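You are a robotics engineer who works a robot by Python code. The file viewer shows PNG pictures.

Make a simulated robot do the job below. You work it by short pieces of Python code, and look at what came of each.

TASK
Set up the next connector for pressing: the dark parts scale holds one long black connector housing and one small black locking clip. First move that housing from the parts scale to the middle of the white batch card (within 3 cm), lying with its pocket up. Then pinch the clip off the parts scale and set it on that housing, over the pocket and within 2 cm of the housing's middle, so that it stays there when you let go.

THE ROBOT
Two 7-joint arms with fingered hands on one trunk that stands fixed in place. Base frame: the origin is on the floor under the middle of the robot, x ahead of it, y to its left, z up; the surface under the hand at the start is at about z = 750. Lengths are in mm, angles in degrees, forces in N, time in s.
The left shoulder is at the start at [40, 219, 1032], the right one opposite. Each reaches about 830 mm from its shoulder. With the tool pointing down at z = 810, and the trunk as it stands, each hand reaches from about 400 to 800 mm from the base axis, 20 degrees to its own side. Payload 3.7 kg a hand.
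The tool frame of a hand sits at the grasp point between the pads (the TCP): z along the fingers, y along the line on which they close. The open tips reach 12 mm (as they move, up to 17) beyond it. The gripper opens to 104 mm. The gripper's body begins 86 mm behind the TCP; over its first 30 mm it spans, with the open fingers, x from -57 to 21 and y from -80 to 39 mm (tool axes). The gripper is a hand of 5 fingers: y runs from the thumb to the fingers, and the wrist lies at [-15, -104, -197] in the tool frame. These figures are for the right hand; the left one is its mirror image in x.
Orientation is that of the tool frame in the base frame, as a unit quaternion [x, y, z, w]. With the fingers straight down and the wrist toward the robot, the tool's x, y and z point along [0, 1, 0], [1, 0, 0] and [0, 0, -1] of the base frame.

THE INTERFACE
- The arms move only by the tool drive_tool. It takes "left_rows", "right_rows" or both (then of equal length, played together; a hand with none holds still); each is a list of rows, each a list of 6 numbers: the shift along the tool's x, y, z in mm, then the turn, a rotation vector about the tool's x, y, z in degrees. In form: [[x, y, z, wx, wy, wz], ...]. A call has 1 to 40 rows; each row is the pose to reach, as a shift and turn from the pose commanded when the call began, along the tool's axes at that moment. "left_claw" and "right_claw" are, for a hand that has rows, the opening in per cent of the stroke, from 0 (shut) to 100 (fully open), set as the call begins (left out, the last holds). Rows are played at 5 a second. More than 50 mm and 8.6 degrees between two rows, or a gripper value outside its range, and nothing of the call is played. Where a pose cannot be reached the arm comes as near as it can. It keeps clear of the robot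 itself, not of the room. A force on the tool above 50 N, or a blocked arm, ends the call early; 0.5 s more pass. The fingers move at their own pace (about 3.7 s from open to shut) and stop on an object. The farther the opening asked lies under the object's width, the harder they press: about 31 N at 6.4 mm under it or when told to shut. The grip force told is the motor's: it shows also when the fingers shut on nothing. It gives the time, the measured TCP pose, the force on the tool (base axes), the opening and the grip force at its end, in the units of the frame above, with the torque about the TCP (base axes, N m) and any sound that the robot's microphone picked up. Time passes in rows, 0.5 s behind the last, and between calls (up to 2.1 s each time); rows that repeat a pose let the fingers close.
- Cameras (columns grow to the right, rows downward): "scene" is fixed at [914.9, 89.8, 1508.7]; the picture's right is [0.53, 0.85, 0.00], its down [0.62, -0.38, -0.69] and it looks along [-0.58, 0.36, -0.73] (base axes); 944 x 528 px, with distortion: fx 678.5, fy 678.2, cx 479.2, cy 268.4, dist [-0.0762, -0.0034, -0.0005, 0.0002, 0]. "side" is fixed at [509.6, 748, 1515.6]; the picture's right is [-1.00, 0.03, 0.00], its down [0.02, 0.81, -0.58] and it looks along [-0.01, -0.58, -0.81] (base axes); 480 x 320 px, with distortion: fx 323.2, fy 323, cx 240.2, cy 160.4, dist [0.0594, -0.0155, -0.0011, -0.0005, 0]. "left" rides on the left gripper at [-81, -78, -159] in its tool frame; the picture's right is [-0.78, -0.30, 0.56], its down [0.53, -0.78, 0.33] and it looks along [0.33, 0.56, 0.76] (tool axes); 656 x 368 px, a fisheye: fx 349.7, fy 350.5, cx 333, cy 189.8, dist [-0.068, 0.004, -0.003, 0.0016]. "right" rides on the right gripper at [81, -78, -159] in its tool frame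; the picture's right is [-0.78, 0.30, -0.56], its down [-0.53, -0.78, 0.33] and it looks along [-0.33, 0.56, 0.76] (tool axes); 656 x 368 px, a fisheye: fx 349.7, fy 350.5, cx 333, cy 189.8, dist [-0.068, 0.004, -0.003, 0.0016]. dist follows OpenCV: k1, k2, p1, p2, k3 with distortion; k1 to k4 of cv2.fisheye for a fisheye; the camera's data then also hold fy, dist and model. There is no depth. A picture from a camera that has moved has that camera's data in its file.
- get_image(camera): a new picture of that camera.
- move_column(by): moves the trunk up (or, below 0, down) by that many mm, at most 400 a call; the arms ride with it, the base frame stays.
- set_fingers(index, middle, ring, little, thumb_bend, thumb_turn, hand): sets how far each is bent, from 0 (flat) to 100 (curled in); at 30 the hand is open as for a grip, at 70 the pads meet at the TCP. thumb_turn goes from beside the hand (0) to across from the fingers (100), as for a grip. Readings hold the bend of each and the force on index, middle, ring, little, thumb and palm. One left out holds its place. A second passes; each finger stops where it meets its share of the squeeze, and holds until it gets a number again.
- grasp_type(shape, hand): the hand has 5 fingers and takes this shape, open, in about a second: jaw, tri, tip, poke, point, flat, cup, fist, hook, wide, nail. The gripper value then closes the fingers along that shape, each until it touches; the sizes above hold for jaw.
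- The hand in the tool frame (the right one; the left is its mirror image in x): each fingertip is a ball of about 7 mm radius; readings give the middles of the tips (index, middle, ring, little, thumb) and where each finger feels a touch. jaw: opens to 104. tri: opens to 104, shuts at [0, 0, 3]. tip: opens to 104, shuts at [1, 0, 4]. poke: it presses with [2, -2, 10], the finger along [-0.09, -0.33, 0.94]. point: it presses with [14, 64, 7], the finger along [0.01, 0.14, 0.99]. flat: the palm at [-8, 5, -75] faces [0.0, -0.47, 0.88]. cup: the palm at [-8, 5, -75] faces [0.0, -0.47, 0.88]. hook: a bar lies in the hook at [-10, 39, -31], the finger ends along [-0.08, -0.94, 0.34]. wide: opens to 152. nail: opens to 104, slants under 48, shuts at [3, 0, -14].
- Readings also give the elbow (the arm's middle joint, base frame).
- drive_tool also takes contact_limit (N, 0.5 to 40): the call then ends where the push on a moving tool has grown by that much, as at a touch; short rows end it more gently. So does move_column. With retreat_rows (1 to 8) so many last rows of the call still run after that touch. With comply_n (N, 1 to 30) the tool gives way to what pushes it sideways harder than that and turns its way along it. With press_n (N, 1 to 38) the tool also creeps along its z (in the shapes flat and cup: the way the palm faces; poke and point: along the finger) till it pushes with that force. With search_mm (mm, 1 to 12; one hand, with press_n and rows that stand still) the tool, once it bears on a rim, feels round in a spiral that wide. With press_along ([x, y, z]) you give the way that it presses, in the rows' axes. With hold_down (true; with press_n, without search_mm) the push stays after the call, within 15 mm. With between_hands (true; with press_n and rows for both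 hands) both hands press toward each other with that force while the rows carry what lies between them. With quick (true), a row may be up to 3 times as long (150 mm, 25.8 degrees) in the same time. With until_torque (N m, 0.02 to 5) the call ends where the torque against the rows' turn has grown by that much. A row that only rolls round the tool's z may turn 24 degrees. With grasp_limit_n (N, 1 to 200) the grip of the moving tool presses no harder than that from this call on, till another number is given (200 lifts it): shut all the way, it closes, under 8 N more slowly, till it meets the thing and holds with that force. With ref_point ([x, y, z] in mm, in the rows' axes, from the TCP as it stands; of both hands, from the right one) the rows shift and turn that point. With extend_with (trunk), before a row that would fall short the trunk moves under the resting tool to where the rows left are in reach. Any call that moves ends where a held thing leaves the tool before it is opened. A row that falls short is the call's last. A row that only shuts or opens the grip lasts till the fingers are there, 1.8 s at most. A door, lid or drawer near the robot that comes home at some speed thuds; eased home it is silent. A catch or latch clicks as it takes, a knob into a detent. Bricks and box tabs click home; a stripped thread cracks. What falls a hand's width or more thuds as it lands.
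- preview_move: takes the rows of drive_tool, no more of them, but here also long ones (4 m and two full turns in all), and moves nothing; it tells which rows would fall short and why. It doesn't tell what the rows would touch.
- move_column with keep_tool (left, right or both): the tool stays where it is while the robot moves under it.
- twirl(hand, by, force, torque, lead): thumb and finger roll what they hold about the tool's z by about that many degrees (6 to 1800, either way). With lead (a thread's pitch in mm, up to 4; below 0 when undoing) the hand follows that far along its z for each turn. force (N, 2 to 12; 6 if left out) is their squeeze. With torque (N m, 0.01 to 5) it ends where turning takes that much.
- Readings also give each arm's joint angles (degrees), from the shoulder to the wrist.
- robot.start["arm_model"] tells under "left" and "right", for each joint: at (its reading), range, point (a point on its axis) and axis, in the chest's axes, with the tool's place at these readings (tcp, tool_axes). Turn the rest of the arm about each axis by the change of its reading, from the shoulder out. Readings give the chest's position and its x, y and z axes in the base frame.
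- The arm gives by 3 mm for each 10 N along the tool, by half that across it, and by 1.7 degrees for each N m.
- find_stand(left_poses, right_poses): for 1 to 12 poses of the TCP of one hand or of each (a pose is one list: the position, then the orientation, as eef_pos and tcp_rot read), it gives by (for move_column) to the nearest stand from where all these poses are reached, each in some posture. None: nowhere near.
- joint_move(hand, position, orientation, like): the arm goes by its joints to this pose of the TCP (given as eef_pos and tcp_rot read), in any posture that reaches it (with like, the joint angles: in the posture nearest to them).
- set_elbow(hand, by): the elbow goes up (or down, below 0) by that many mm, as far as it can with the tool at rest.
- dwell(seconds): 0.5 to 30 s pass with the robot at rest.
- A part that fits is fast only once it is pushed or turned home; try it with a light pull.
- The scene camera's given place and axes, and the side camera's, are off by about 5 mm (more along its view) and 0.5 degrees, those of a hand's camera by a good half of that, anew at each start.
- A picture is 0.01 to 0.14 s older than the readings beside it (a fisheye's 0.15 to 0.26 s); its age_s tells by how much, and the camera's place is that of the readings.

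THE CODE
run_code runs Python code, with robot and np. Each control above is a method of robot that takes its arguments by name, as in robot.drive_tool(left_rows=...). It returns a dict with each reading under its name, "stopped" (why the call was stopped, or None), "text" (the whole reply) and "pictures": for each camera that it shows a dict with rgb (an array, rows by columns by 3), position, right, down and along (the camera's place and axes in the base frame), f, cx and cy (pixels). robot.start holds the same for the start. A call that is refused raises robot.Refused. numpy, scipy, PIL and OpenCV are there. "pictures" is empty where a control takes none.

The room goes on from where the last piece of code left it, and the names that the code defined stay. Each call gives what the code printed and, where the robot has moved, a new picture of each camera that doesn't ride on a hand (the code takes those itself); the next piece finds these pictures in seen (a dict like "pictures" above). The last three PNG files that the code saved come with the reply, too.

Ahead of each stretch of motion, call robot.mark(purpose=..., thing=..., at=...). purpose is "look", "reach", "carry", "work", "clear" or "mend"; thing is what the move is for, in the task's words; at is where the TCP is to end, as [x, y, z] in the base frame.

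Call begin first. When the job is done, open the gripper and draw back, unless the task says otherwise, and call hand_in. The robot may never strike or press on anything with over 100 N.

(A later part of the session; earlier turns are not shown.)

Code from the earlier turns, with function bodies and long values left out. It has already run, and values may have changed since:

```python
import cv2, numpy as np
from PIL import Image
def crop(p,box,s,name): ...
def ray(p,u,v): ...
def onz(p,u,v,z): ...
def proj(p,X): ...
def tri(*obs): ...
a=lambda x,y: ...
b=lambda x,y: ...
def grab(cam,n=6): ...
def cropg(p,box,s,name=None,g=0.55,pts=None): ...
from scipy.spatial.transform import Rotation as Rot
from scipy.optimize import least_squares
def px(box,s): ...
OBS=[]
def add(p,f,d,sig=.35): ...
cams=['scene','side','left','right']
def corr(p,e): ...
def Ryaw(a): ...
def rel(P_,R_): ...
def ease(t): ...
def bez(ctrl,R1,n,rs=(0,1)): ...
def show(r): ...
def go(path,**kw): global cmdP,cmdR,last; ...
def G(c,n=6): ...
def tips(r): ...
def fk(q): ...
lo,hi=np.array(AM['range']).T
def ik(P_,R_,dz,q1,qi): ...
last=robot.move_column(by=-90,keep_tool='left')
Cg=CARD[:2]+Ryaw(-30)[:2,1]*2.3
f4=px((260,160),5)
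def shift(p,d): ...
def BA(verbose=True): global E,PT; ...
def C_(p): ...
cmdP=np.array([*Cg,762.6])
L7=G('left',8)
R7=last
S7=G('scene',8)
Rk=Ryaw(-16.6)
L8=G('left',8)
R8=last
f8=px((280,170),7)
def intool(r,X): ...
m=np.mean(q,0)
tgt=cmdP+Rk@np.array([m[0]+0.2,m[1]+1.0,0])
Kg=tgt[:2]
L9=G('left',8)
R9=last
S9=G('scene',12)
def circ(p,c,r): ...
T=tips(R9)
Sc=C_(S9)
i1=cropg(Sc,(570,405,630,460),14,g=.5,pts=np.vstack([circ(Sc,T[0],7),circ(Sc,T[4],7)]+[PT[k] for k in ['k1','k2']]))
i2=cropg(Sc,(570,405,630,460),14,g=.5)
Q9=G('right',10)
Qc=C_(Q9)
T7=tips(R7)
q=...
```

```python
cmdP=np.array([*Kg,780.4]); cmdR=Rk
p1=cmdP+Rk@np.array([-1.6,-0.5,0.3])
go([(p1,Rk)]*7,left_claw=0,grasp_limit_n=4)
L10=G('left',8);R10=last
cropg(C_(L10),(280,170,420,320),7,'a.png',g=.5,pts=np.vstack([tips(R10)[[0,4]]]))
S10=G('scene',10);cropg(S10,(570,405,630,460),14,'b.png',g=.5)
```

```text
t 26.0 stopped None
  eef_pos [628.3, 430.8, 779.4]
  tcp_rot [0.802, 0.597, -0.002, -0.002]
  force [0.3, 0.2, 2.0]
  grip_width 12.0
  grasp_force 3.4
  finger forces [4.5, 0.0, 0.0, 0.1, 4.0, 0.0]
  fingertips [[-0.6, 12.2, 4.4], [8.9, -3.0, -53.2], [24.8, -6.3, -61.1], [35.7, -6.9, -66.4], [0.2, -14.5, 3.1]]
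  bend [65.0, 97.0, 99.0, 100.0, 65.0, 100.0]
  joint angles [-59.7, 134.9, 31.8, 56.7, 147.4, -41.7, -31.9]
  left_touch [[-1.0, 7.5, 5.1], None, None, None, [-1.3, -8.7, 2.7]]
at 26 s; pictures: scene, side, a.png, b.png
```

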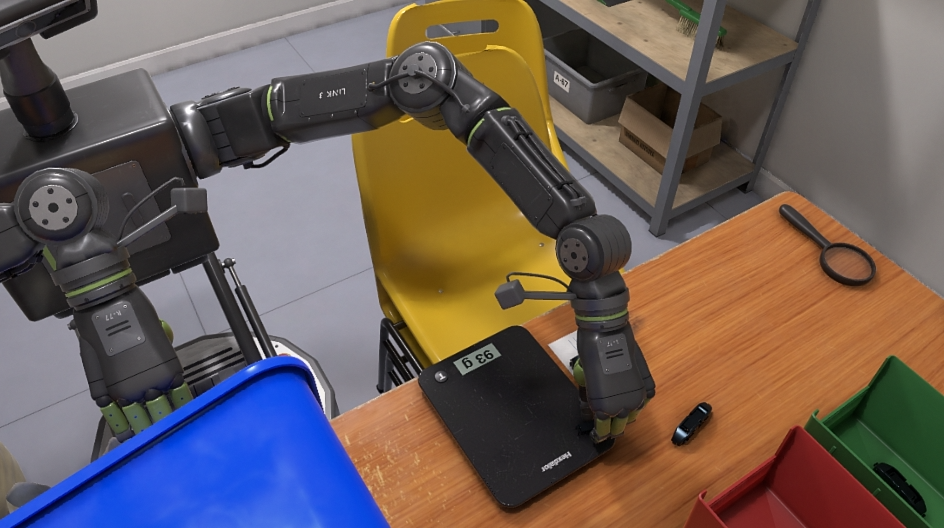

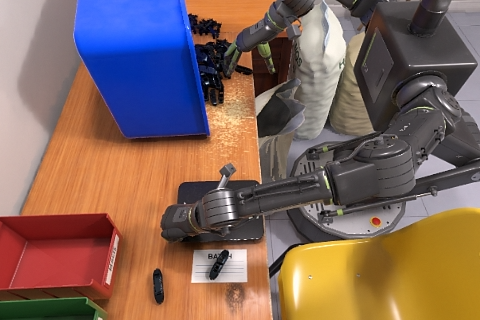

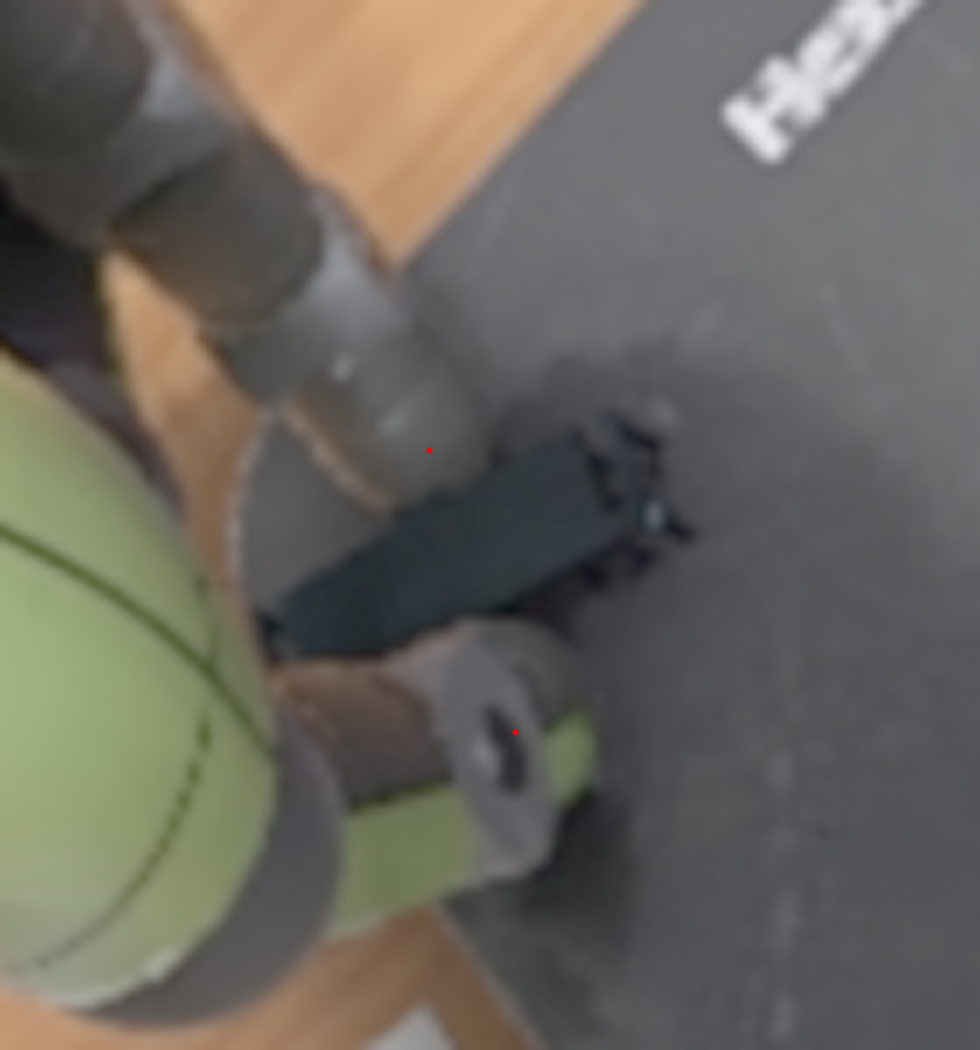

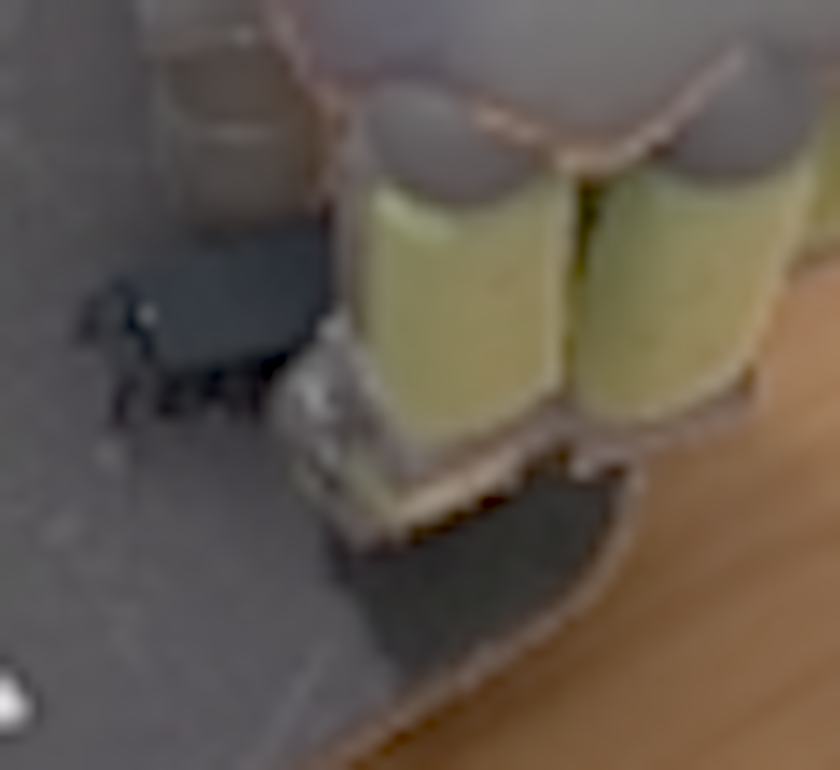

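```python
Rh=Ryaw(-30)
Pg=Cg+Rh[:2,1]*(-2.0)+Rh[:2,0]*(-0.5)
robot.mark(purpose='carry',thing='locking clip',at=[float(Pg[0]),float(Pg[1]),780])
p0=cmdP.copy()
path=bez([[*p0[:2],805],[*p0[:2],825],[*Pg,830],[*Pg,815],[*Pg,790]],Rh,14,rs=(.15,.85))
go(path)
L11=G('left',8);R11=last
cropg(C_(L11),(270,170,440,320),7,'a.png',g=.5)
S11=G('scene',10);cropg(S11,(560,330,640,390),14,'b.png',g=.5)
```

```text
t 27.4 stopped stopped in row 6 (left hand): the held thing left the tool; the commanded pose is now the measured one
  eef_pos [612.0, 445.8, 812.6]
  tcp_rot [0.82, 0.573, 0.0, -0.002]
  force [-0.3, 0.5, 0.0]
  grip_width 6.1
  grasp_force 0.0
  finger forces [0.0, 0.0, 0.0, 0.0, 0.1, 0.1]
  fingertips [[-1.4, 7.4, 3.6], [9.4, -3.5, -48.4], [25.3, -6.7, -57.1], [35.3, -9.2, -62.9], [0.1, -9.3, 2.3]]
  bend [70.0, 94.0, 96.0, 97.0, 67.0, 100.0]
  joint angles [-55.5, 132.1, 32.9, 56.7, 146.2, -47.4, -35.8]
at 27 s; pictures: scene, side, a.png, b.png
```

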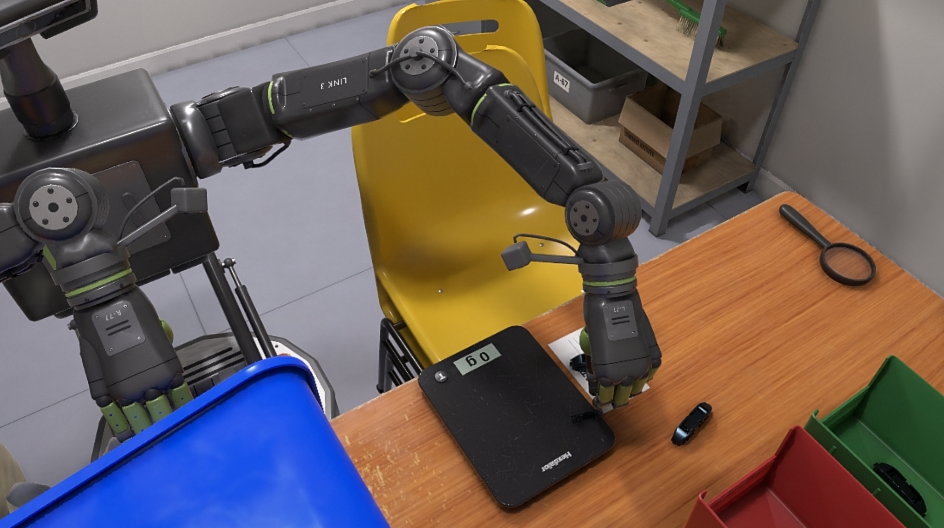

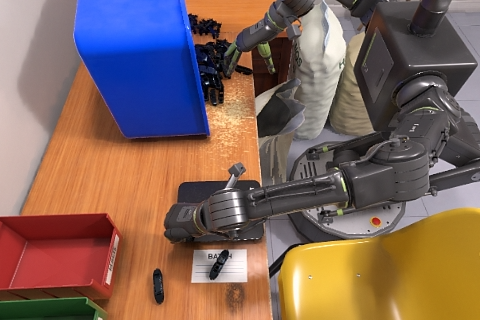

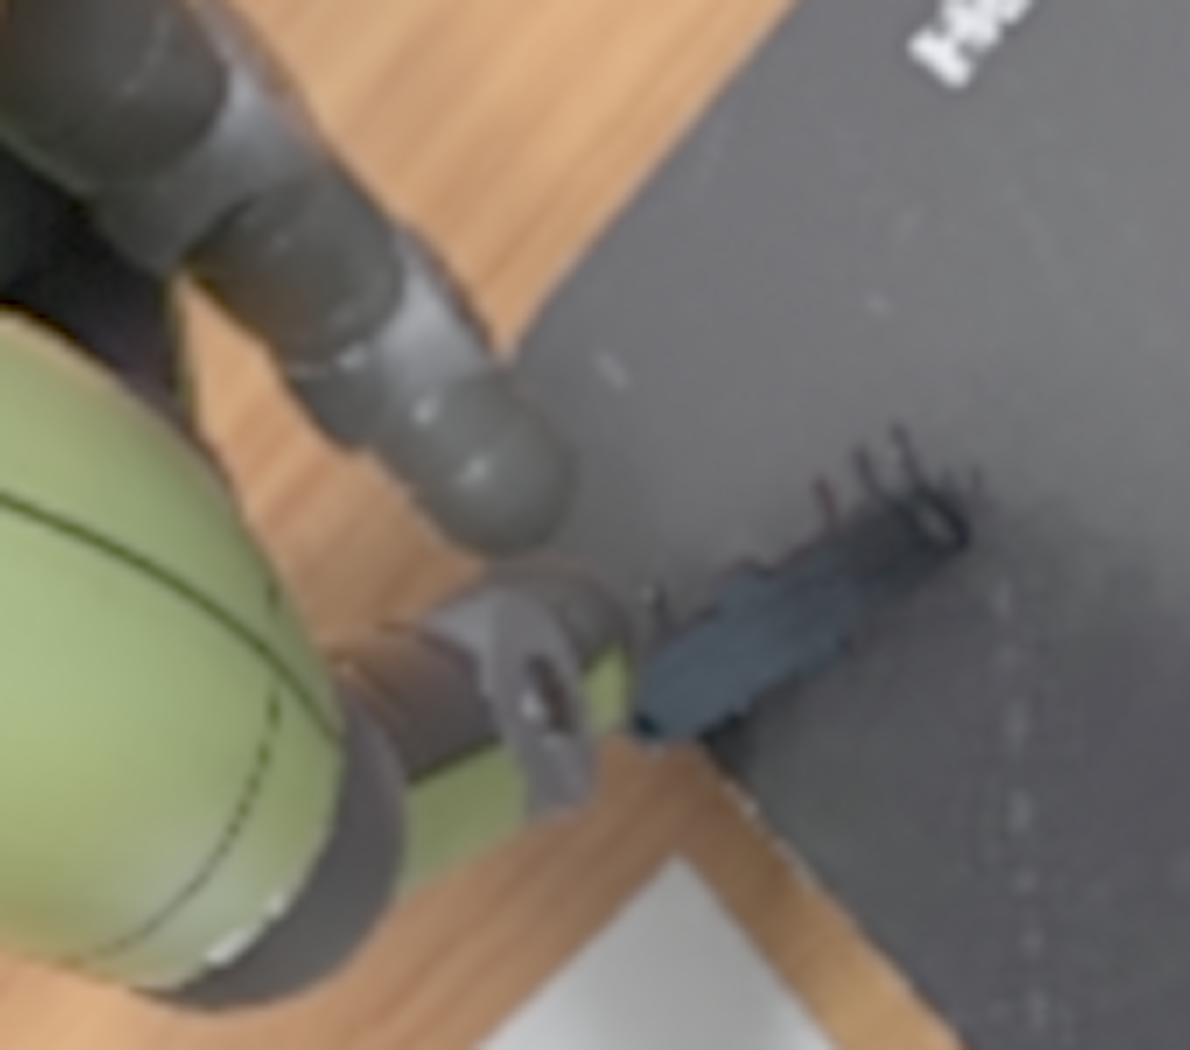

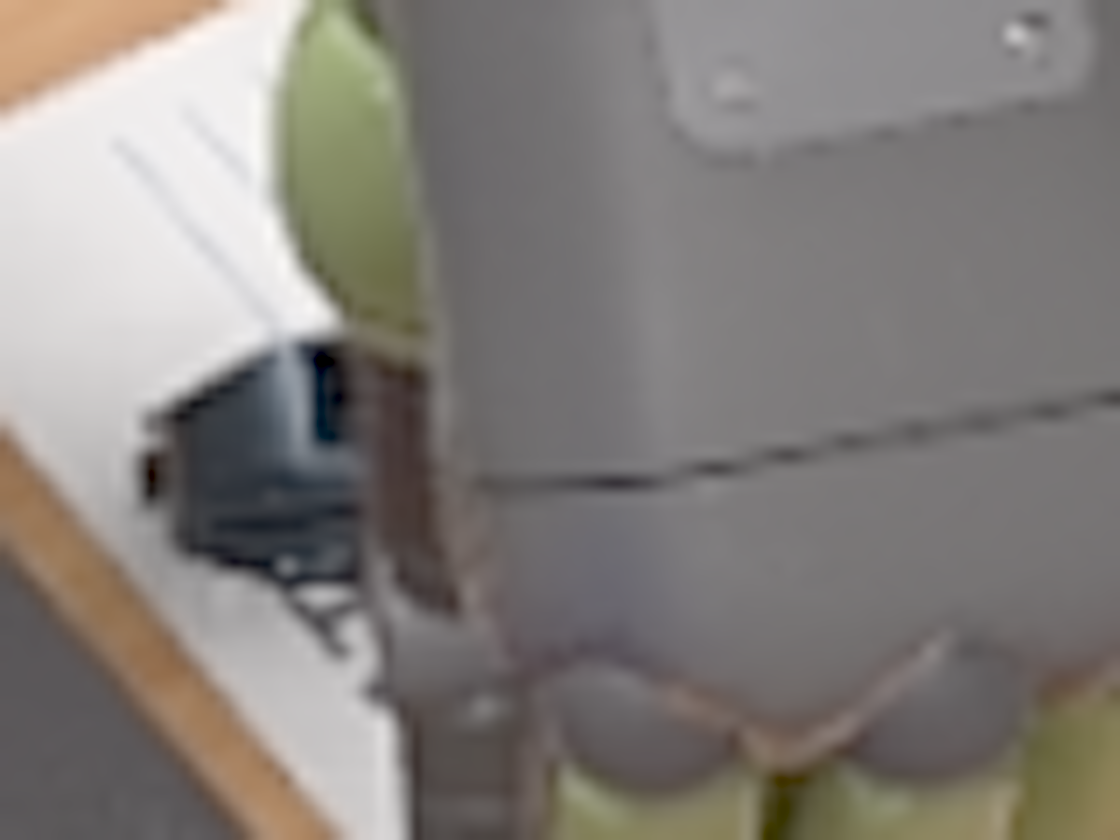

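```python
add(L7,f4,dict(c1=(1145,553),c2=(806,1026),c4=(487,132)))
add(L8,f8,dict(k2=(660,487),k1=(705,590),k3=(378,660),k4=(415,752),t2=(510,538),t1=(565,703)),.7)
add(L9,f8,dict(k2=(598,440),k1=(645,545),k3=(305,620),k4=(343,717),t2=(437,500),t1=(492,672)),.7)
import inspect
def BA():
    global E,PT
    names=sorted({o[1] for o in OBS}); pics=list({id(o[0]):o[0] for o in OBS if o[0]['cam'] in('left','right')}.values()); n0=24+6*len(pics)
    X0=[tri(*[(o[0],*o[2]) for o in OBS if o[1]==n])[0] for n in names]
    groups={}
    for o in OBS: groups.setdefault(id(o[0]),[]).append(o)
    def res(x):
        e=dict(zip(cams,x[:24].reshape(4,6))); dd=dict(zip(map(id,pics),x[24:n0].reshape(-1,6))); X=dict(zip(names,x[n0:].reshape(-1,3)))
        r=[]
        for g in groups.values():
            p=g[0][0]; q=shift(corr(p,e[p['cam']]),dd.get(id(p),np.zeros(6)))
            r.append(((proj(q,[X[o[1]] for o in g])-[o[2] for o in g])/np.array([[o[3]] for o in g])).ravel())
        for c in cams: r.append(e[c]/(np.array([3,3,6,.3,.3,.3])*(1 if c in('scene','side') else .6)))
        for d in dd.values(): r.append(d/[.8,.8,.8,.1,.1,.1])
        for g in 'cdk':
            z=np.array([X[g+str(i)][2] for i in range(1,5)]); r.append((z-z.mean())/.15)
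        r.append([(X['d1'][2]-768.8)/.6])
        return np.concatenate(r)
    s=least_squares(res,np.concatenate([np.zeros(n0),np.ravel(X0)]))
    E=dict(zip(cams,s.x[:24].reshape(4,6))); PT=dict(zip(names,s.x[n0:].reshape(-1,3)))
    for p,d in zip(pics,s.x[24:n0].reshape(-1,6)): p['dd']=d
    print('cost',s.cost,len(s.fun)); print(E)
    for i,n in enumerate(names): print(n,PT[n])
BA()
L11=G('left',16);S11=G('scene',16)
cropg(L11,(350,222,420,285),16,'a.png',g=.45)
cropg(S11,(562,398,612,434),22,'b.png',g=.45)
cropg(L9,(312,220,392,285),14,'c.png',g=.45)
```

```text
cost 20.971191390721746 243
{'scene': array([ 0.98,  1.78,  2.7 , -0.09,  0.09,  0.13]), 'side': array([ 1.18,  0.93, -0.43, -0.23,  0.19,  0.25]), 'left': array([-1.5 ,  0.56, -4.68, -0.04, -0.04, -0.13]), 'right': array([-0.15, -0.76, -3.27,  0.01, -0.03,  0.13])}
c1 [485.03 470.76 750.99]
c2 [486.78 547.41 750.97]
c3 [614.4  544.18 751.01]
c4 [612.57 467.32 751.01]
d1 [452.08 399.73 768.63]
d2 [476.88 399.65 768.7 ]
d3 [476.85 338.54 768.6 ]
d4 [452.13 338.82 768.63]
k1 [617.58 418.54 777.5 ]
k2 [627.49 415.96 777.51]
k3 [635.86 445.58 777.51]
k4 [626.53 447.88 777.5 ]
p1 [534.22 382.35 786.71]
p2 [539.92 372.32 786.61]
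p3 [578.96 395.83 787.27]
t1 [619.3  434.55 777.65]
t2 [634.63 429.43 777.55]
at 27 s; pictures: a.png, b.png, c.png
```

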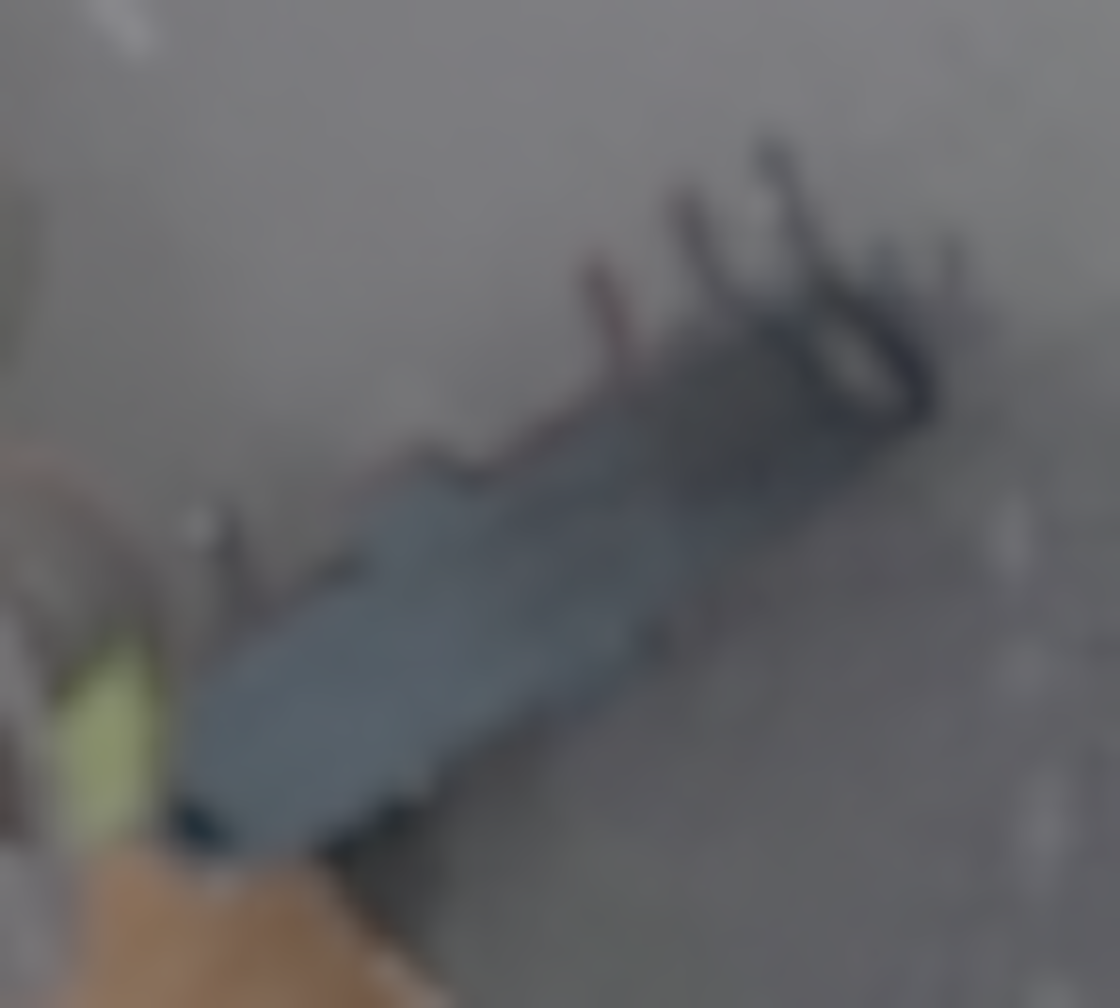

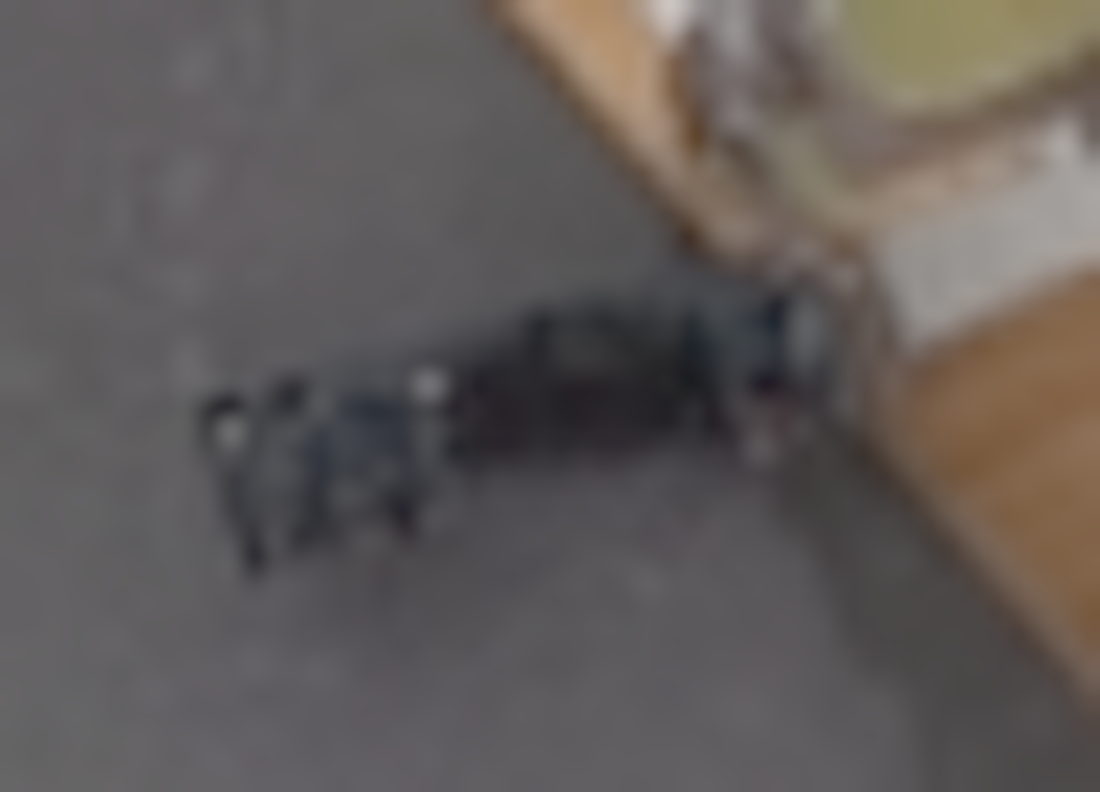

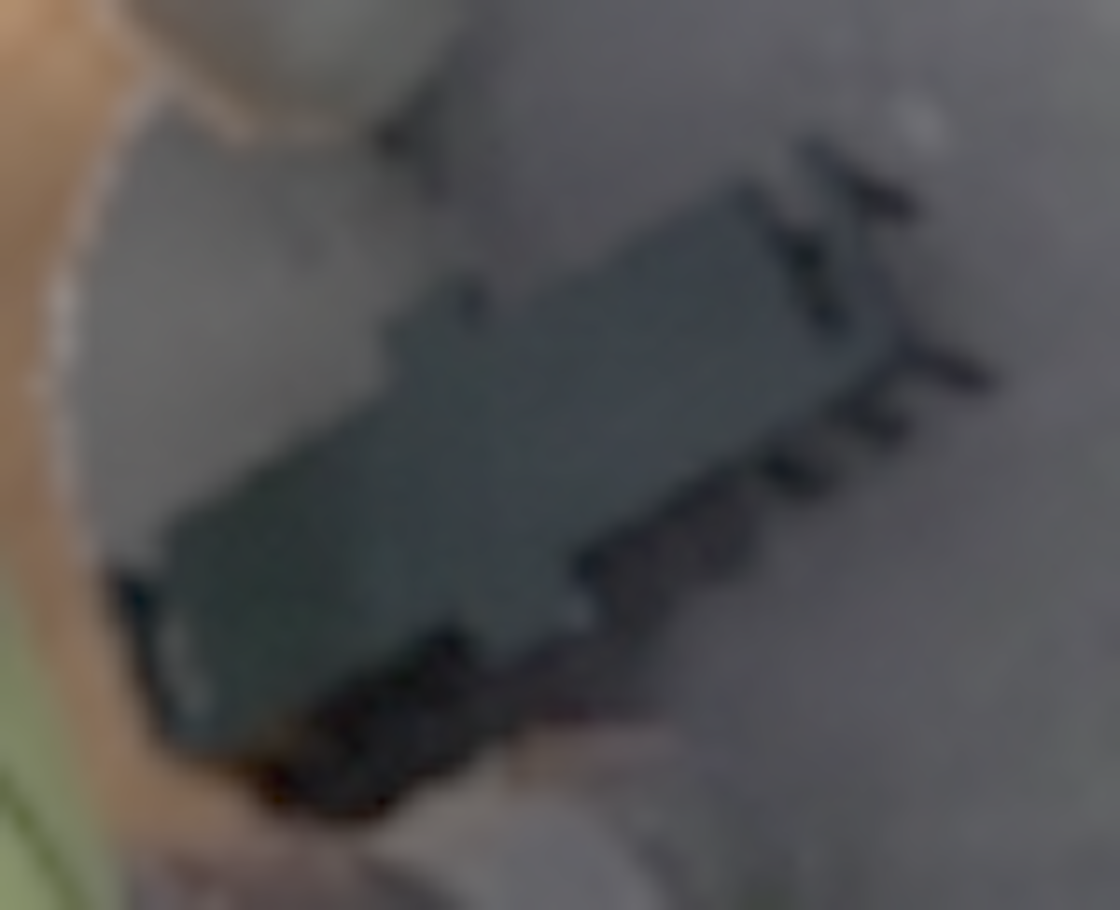

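```python
ZS=768.5
g9=px((312,220),14);g11=px((350,222),16);gs11=px((562,398),22)
K=np.mean([PT[k] for k in ['k1','k2','k3','k4','t1','t2']],0)
def clipR(yaw,roll):
    u=np.array([np.cos(np.radians(yaw)),np.sin(np.radians(yaw)),0]);w=np.array([u[1],-u[0],0]);h=np.array([0,0,1.]);c,s=np.cos(np.radians(roll)),np.sin(np.radians(roll))
    return np.stack([u,c*w+s*h,c*h-s*w],1)
R0=clipR(73.6,0);O0=np.array([*K[:2],ZS])
for uv,z in [((808,148),9),((895,345),9),((912,208),0),((988,383),0),((895,435),0),((820,485),0),((465,280),9),((385,330),9),((590,610),9),((495,655),9)]: print(R0.T@(onz(C_(L9),*g9(*uv),ZS+z)-O0))
ob=[(L11,g11(770,145),(-17.7,4.5,0),1),(L11,g11(950,245),(-17.7,-4.5,0),1),(L11,g11(682,195),(-14,4.5,0),2),(L11,g11(595,262),(-10,4.5,0),2),(L11,g11(930,410),(-18,-5,9),1),(L11,g11(425,485),(-2.7,8,9),1),(L11,g11(365,530),(2.7,8,9),1.5),(L11,g11(645,660),(-2.7,-8,9),1),(L11,g11(575,710),(2.7,-8,9),1.5),(L11,g11(225,515),(10,4.5,0),2),
(S11,gs11(252,570),(-17.7,-4.5,0),.7),(S11,gs11(215,410),(-18,5,9),1),(S11,gs11(403,530),(-10,-4.5,0),1)]
def res(x):
    Rc_=clipR(x[3],x[4]);O=np.array([x[0],x[1],x[2]]);r=[]
    for p,uv,m,sg in ob:
        q=C_(p)
        if p is L11: q=shift(q,np.r_[x[5:8],0,0,0])
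        r.append((proj(q,O+Rc_@np.array(m,float))[0]-uv)/sg)
    r.append(x[5:8]/.8); return np.concatenate(r)
s=least_squares(res,[615,432,773,73,70,0,0,0]);print(s.x,s.cost,np.sqrt(np.diag(np.linalg.inv(s.jac.T@s.jac))),s.fun)
X=s.x.copy()
EDG=[((-15.4,-5,9),(15.4,-5,9)),((-15.4,5,9),(15.4,5,9)),((-15.4,-5,9),(-15.4,5,9)),((15.4,-5,9),(15.4,5,9)),((-2.7,8,9),(2.7,8,9)),((-2.7,-8,9),(2.7,-8,9)),((-18,-5,9),(-18,5,9)),((18,-5,9),(18,5,9))]+[((u,w,0),(u,w,9)) for u in(-17.7,-14,-10,10,14,17.7) for w in(-4.5,4.5)]
def wire(p,box,s,O,Rc_,name=None,im=None,edges=EDG,col=(255,0,0)):
    if im is None: im=cropg(p,box,s,g=.45)
    for e in edges:
        q=(proj(p,O+np.array(e,float)@Rc_.T)-box[:2]+.5)*s
        cv2.line(im,tuple(map(int,q[0])),tuple(map(int,q[1])),col,1)
    if name: Image.fromarray(im).save(name)
    return im
wire(shift(C_(L11),np.r_[X[5:8],0,0,0]),(350,222,420,285),14,X[:3],clipR(X[3],X[4]),'a.png')
wire(C_(S11),(562,398,612,434),20,X[:3],clipR(X[3],X[4]),'b.png')
print('low points',X[:3]+clipR(X[3],X[4])@[0,-8,7.5],X[:3]+clipR(X[3],X[4])@[0,-5,0])
```

```text
[-18.2    4.83   9.  ]
[-18.37  -4.58   9.  ]
[-18.18   4.39   0.  ]
[-18.23  -4.21   0.  ]
[-13.64  -4.09   0.  ]
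[-9.75 -4.32  0.  ]
[-2.07  7.93  9.  ]
[2.17 7.9  9.  ]
[-2.09 -7.82  9.  ]
[ 2.56 -7.46  9.  ]
[616.09 436.54 768.03  71.77  66.73  -0.11  -1.49  -0.62] 23.27513607913584 [0.65 0.66 1.23 1.74 3.06 0.77 0.57 0.78] [ 0.04  0.49 -4.15  1.47  0.45  0.19  0.68 -0.3   0.94  0.63  2.32 -1.98
 -0.5  -0.36  1.94 -0.91 -0.2  -0.02  0.08 -0.51  0.8  -0.48  1.85 -1.26
 -0.44  0.15 -0.14 -1.86 -0.78]
low points [606.54 439.68 763.65] [614.21 437.16 763.44]
at 27 s; pictures: a.png, b.png
```

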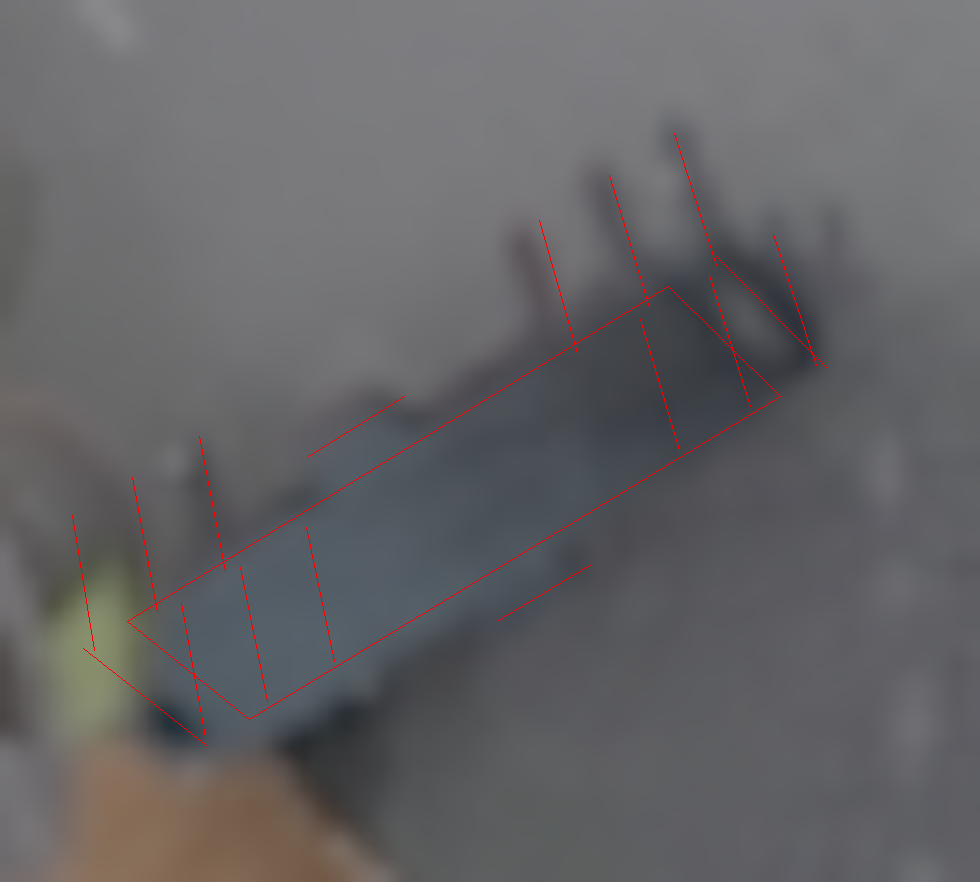

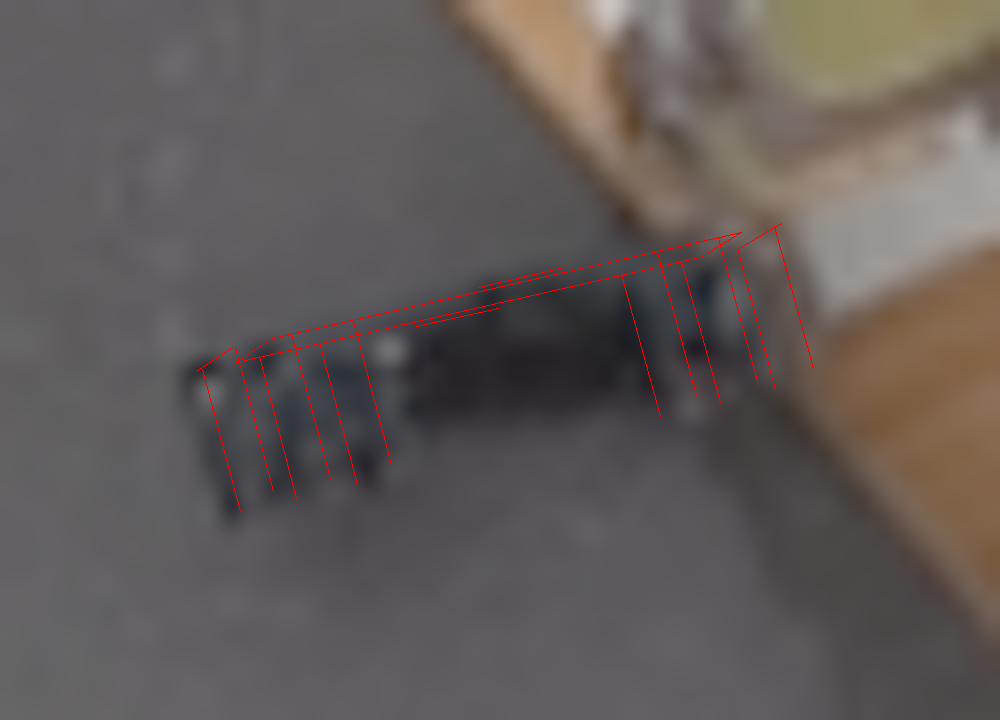

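```python
ob=[(L11,g11(770,145),(-18,4.4,0),1),(L11,g11(882,250),(-18,-4.4,0),1),(L11,g11(682,195),(-13.6,4.4,0),1.5),(L11,g11(595,262),(-9.5,4.4,0.5),2),(L11,g11(930,410),(-18.3,-4.8,9),1),(L11,g11(425,485),(-2.2,8,9),1),(L11,g11(365,530),(2.2,8,9),1.5),(L11,g11(645,660),(-2.2,-8,9),1),(L11,g11(575,710),(2.2,-8,9),1.5),(L11,g11(225,515),(9.5,4.4,0.5),2),
(S11,gs11(252,570),(-18,4.4,0),.5),(S11,gs11(215,410),(-18.3,4.8,9),.7),(S11,gs11(403,530),(-9.5,4.4,0.5),.7),(S11,gs11(765,450),(13.6,4.4,0),.7)]
s=least_squares(res,[615,432,773,73,70,0,0,0]);print(s.x,s.cost,np.sqrt(np.diag(np.linalg.inv(s.jac.T@s.jac))),s.fun)
X=s.x.copy()
print('low points',X[:3]+clipR(X[3],X[4])@[0,-8,7.5],X[:3]+clipR(X[3],X[4])@[0,-5,0])
s=least_squares(lambda x:np.r_[res(x),((x[:3]+clipR(x[3],x[4])@[0,-4.9,0])[2]-ZS)/.4],X);print(s.x,s.cost);X=s.x.copy()
wire(shift(C_(L11),np.r_[X[5:8],0,0,0]),(350,222,420,285),14,X[:3],clipR(X[3],X[4]),'a.png')
wire(C_(S11),(562,398,612,434),20,X[:3],clipR(X[3],X[4]),'b.png')
f11=px((270,170),7)
print('scale edge',[onz(C_(L11),*f11(*u),ZS) for u in [(700,745),(900,980),(520,335),(790,5)]])
cropg(L7,(330,225,440,295),11,'c.png',g=.5)
```

```text
[615.91 434.86 766.79  71.75  67.93  -0.96  -3.4   -1.19] 18.661255013212003 [0.59 0.55 1.04 1.32 3.04 0.76 0.5  0.77] [ 0.06  0.32 -0.13  0.62  0.05  0.5   0.29  0.18  0.77  0.11  1.5  -1.45
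 -0.19 -0.54  0.99 -0.81  0.   -0.46  0.33 -0.45  1.3  -0.59  0.35 -0.26
  0.3  -0.51  2.12 -0.46 -1.2  -4.25 -1.48]
low points [606.45 437.98 762.19] [614.12 435.45 762.15]
[617.09 432.94 772.18  72.17  66.09   2.01  -4.65   0.23] 34.338159889678884
scale edge [array([608.09, 455.89, 768.5 ]), array([576.51, 456.68, 768.5 ]), array([655.49, 441.16, 768.5 ]), array([655.84, 396.81, 768.5 ])]
at 27 s; pictures: a.png, b.png, c.png
```

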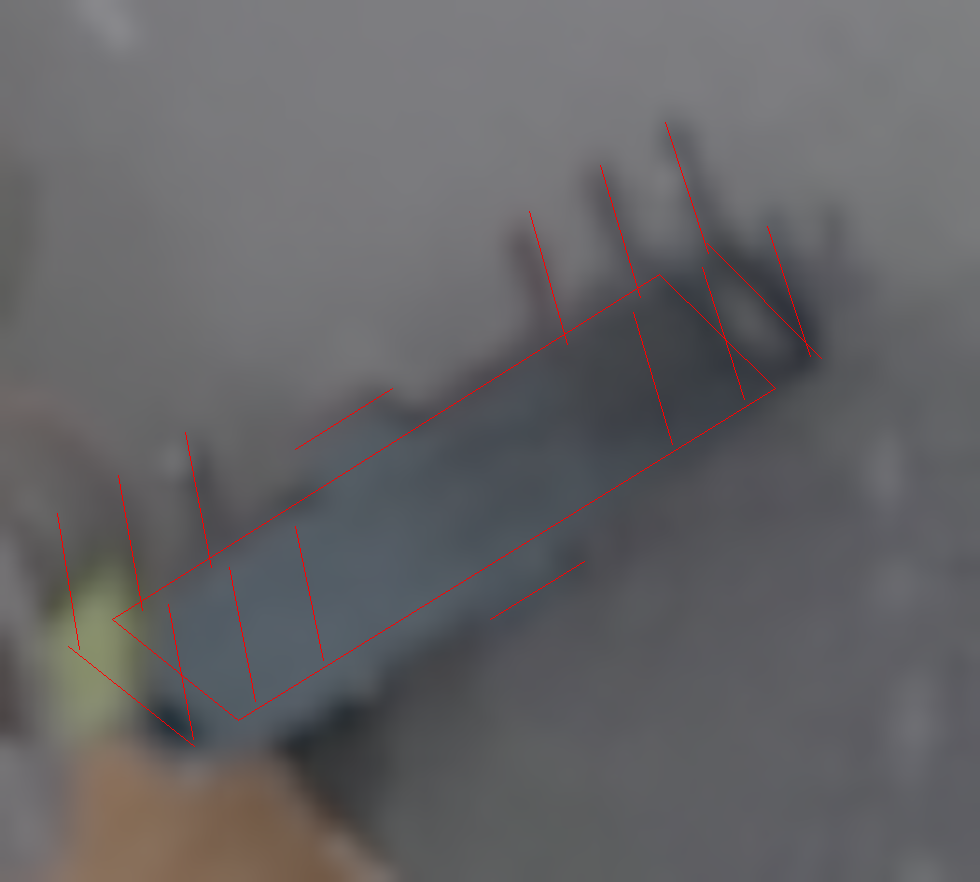

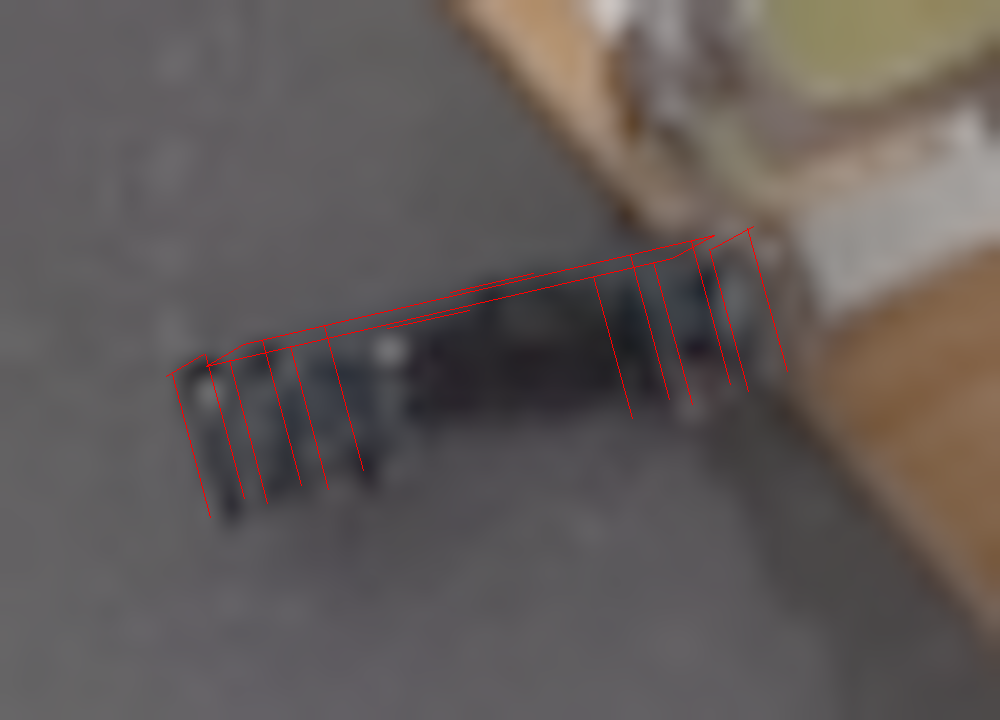

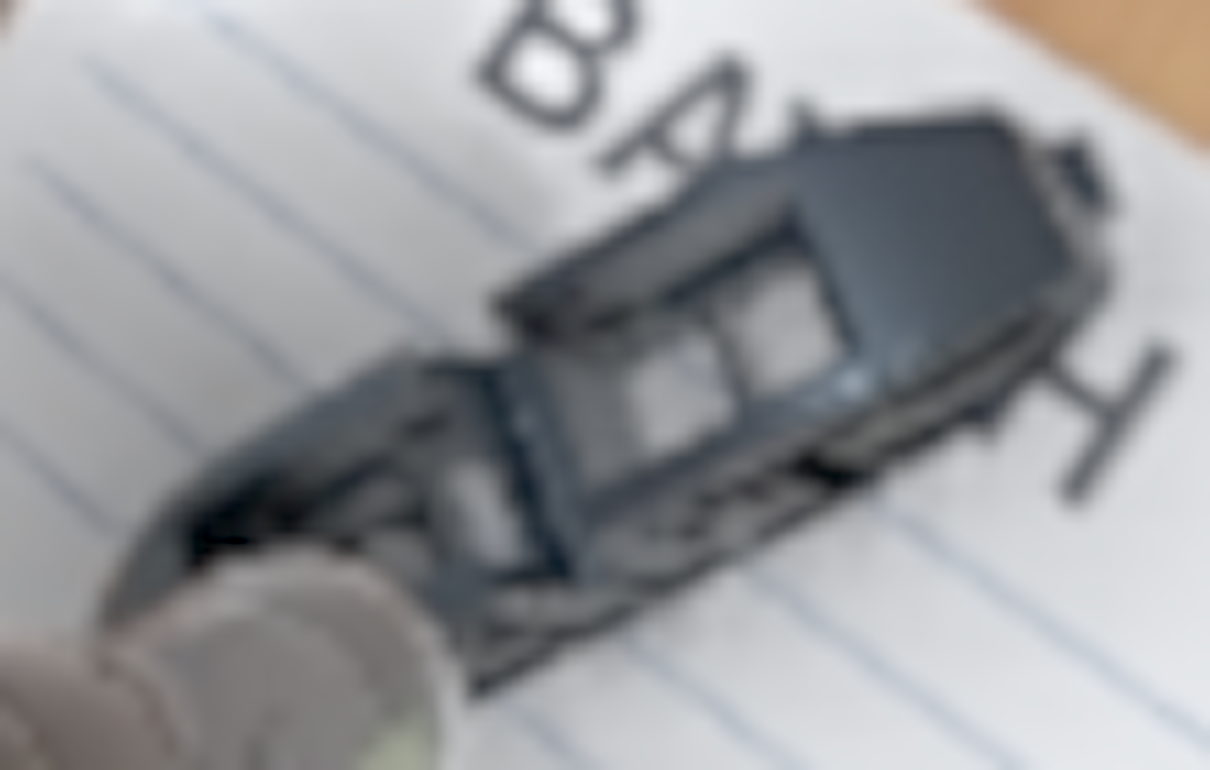

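```python
ob2=[o for o in ob if o[0] is S11]
def res2(x):
    Rc_=clipR(x[2],68);O=np.array([x[0],x[1],ZS+4.55]);return np.concatenate([(proj(C_(p),O+Rc_@np.array(m,float))[0]-uv)/sg for p,uv,m,sg in ob2]+[[(x[2]-71.8)/1.3]])
s=least_squares(res2,[617,433,72]);print(s.x,s.cost)
Oc=np.array([*s.x[:2],ZS+4.55]);Rcl=clipR(s.x[2],68);yawc=s.x[2]
Mc=Oc+Rcl@[0,2.3,4.5];print(Mc)
def Rt(yaw,tilt): return Ryaw(yaw)@Rot.from_euler('y',-tilt,degrees=True).as_matrix()@Rot.from_euler('x',-1.2,degrees=True).as_matrix()
Rg=Rt(yawc,30);Rp=Rt(60,-38);print(Rg,Rp)
mid=np.array([-0.3,-1.1,3.7]); print(Rg@[0,51,1.2])
Pgr=Mc-Rg@mid; Ppl=np.array([549.5,506.5,778])-Rp@mid
path=bez([Pgr+[0,0,40],Pgr+[0,0,22]],Rg,19)
def lin(a,Ra,b,Rb,n):
    rv=Rot.from_matrix(Ra.T@Rb).as_rotvec();return [(a+(b-a)*i/n,Ra@Rot.from_rotvec(rv*i/n).as_matrix()) for i in range(1,n+1)]
full=path+lin(Pgr+[0,0,22],Rg,Pgr,Rg,2)+lin(Pgr,Rg,Pgr+[0,0,30],Rg,2)+lin(Pgr+[0,0,30],Rg,Ppl+[0,0,30],Rp,12)+lin(Ppl+[0,0,30],Rp,Ppl-[0,0,8],Rp,3)
print(robot.preview_move(left_rows=[rel(*q) for q in full])['text'])
ch=np.array(last['chest position']);q=np.array(last['left_joint angles'])
for P_,R_ in full:
    def rs(x):
        p,r,_=fk(x);return np.r_[p+ch-P_,200*Rot.from_matrix(r@R_.T).as_rotvec(),.02*(x-q)]
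    so=least_squares(rs,q,bounds=(lo,hi));q=so.x;print(q.round(0),round(so.cost,2),(fk(q)[2]+ch).round(0))
```

```text
[618.36 431.1   71.91] 1.4484746994574655
[615.21 432.13 776.87]
[[-0.82  0.3   0.48]
 [ 0.27  0.95 -0.14]
 [-0.5   0.02 -0.87]] [[-0.68  0.51 -0.52]
 [ 0.39  0.86  0.33]
 [ 0.62  0.02 -0.79]]
[15.9  48.47 -0.11]
left hand would fall short: row 35, 36, 37, 38 (row 35: joint 1, 2 at its end (1 is at the shoulder); short by 5.0 mm and 4.0 degrees; another posture of the arm reaches the last pose; with extend_with the robot looks for a place from which the rows are in reach)
left fingertips at the last pose, as now bent (base frame): [[556.0, 514.0, 770.0], [569.0, 492.0, 816.0], [561.0, 493.0, 833.0], [555.0, 494.0, 845.0], [546.0, 501.0, 771.0]]
[-56. 132.  33.  57. 146. -47. -35.] 0.0 [ 232.  448. 1053.]
[-55. 132.  32.  58. 146. -45. -33.] 0.0 [ 229.  449. 1055.]
[-53. 131.  30.  61. 145. -42. -28.] 0.01 [ 225.  450. 1059.]
[-51. 131.  27.  64. 145. -39. -23.] 0.01 [ 220.  451. 1066.]
[-48. 132.  23.  67. 144. -34. -16.] 0.02 [ 216.  450. 1074.]
[-46. 133.  18.  71. 144. -29.  -8.] 0.03 [ 212.  445. 1085.]
[-43. 136.  12.  74. 144. -24.   1.] 0.03 [ 212.  436. 1099.]
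[-41. 140.   5.  78. 146. -18.  10.] 0.04 [ 214.  422. 1115.]
[-39. 145.  -1.  81. 150. -12.  18.] 0.04 [ 221.  401. 1131.]
[-39. 147.  -3.  84. 130. -10.  47.] 0.25 [ 222.  392. 1137.]
[-38. 147.  -2.  86. 101. -12.  83.] 0.44 [ 221.  392. 1138.]
[-39. 147.  -0.  88.  86. -16. 104.] 0.14 [ 222.  392. 1139.]
[-39. 147.   1.  89.  79. -21. 117.] 0.05 [ 223.  391. 1138.]
[-39. 147.   3.  90.  76. -25. 125.] 0.02 [ 225.  391. 1136.]
[-40. 147.   5.  90.  75. -29. 131.] 0.01 [ 227.  390. 1134.]
[-41. 147.   6.  90.  75. -32. 136.] 0.01 [ 230.  390. 1132.]
[-41. 147.   7.  90.  75. -35. 139.] 0.0 [ 232.  389. 1131.]
[-42. 147.   8.  90.  75. -36. 141.] 0.0 [ 233.  389. 1129.]
[-42. 147.   8.  90.  76. -37. 141.] 0.0 [ 234.  389. 1129.]
[-43. 147.   8.  90.  73. -36. 144.] 0.0 [ 238.  390. 1124.]
[-45. 147.   8.  91.  71. -36. 146.] 0.0 [ 242.  390. 1119.]
[-43. 147.   8.  90.  74. -37. 143.] 0.0 [ 236.  390. 1126.]
[-41. 147.   8.  90.  77. -37. 139.] 0.0 [ 230.  390. 1132.]
[-41. 147.  10.  88.  84. -41. 128.] 0.04 [ 233.  389. 1131.]
[-42. 147.  11.  85.  89. -45. 118.] 0.03 [ 236.  388. 1128.]
[-44. 147.  13.  82.  93. -50. 110.] 0.02 [ 240.  388. 1123.]
[-46. 147.  15.  78.  95. -55. 103.] 0.02 [ 246.  387. 1118.]
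[-48. 147.  18.  75.  96. -60.  96.] 0.02 [ 252.  386. 1111.]
[-50. 147.  21.  71.  95. -65.  90.] 0.02 [ 259.  386. 1102.]
[-53. 147.  24.  68.  94. -70.  84.] 0.02 [ 267.  385. 1092.]
[-56. 147.  28.  64.  92. -75.  79.] 0.02 [ 274.  384. 1081.]
[-59. 147.  32.  61.  89. -80.  74.] 0.02 [ 282.  383. 1069.]
[-62. 147.  36.  57.  85. -85.  68.] 0.02 [ 289.  382. 1055.]
[-66. 147.  41.  54.  81. -90.  63.] 0.04 [ 296.  381. 1040.]
[-66. 147.  40.  55.  79. -91.  60.] 21.29 [ 296.  381. 1040.]
[-66. 147.  38.  56.  80. -89.  62.] 36.29 [ 296.  381. 1040.]
[-66. 147.  36.  58.  81. -87.  64.] 58.62 [ 296.  382. 1039.]
[-66. 147.  34.  59.  82. -85.  65.] 90.43 [ 296.  382. 1039.]
at 27 s; pictures: scene, side
```

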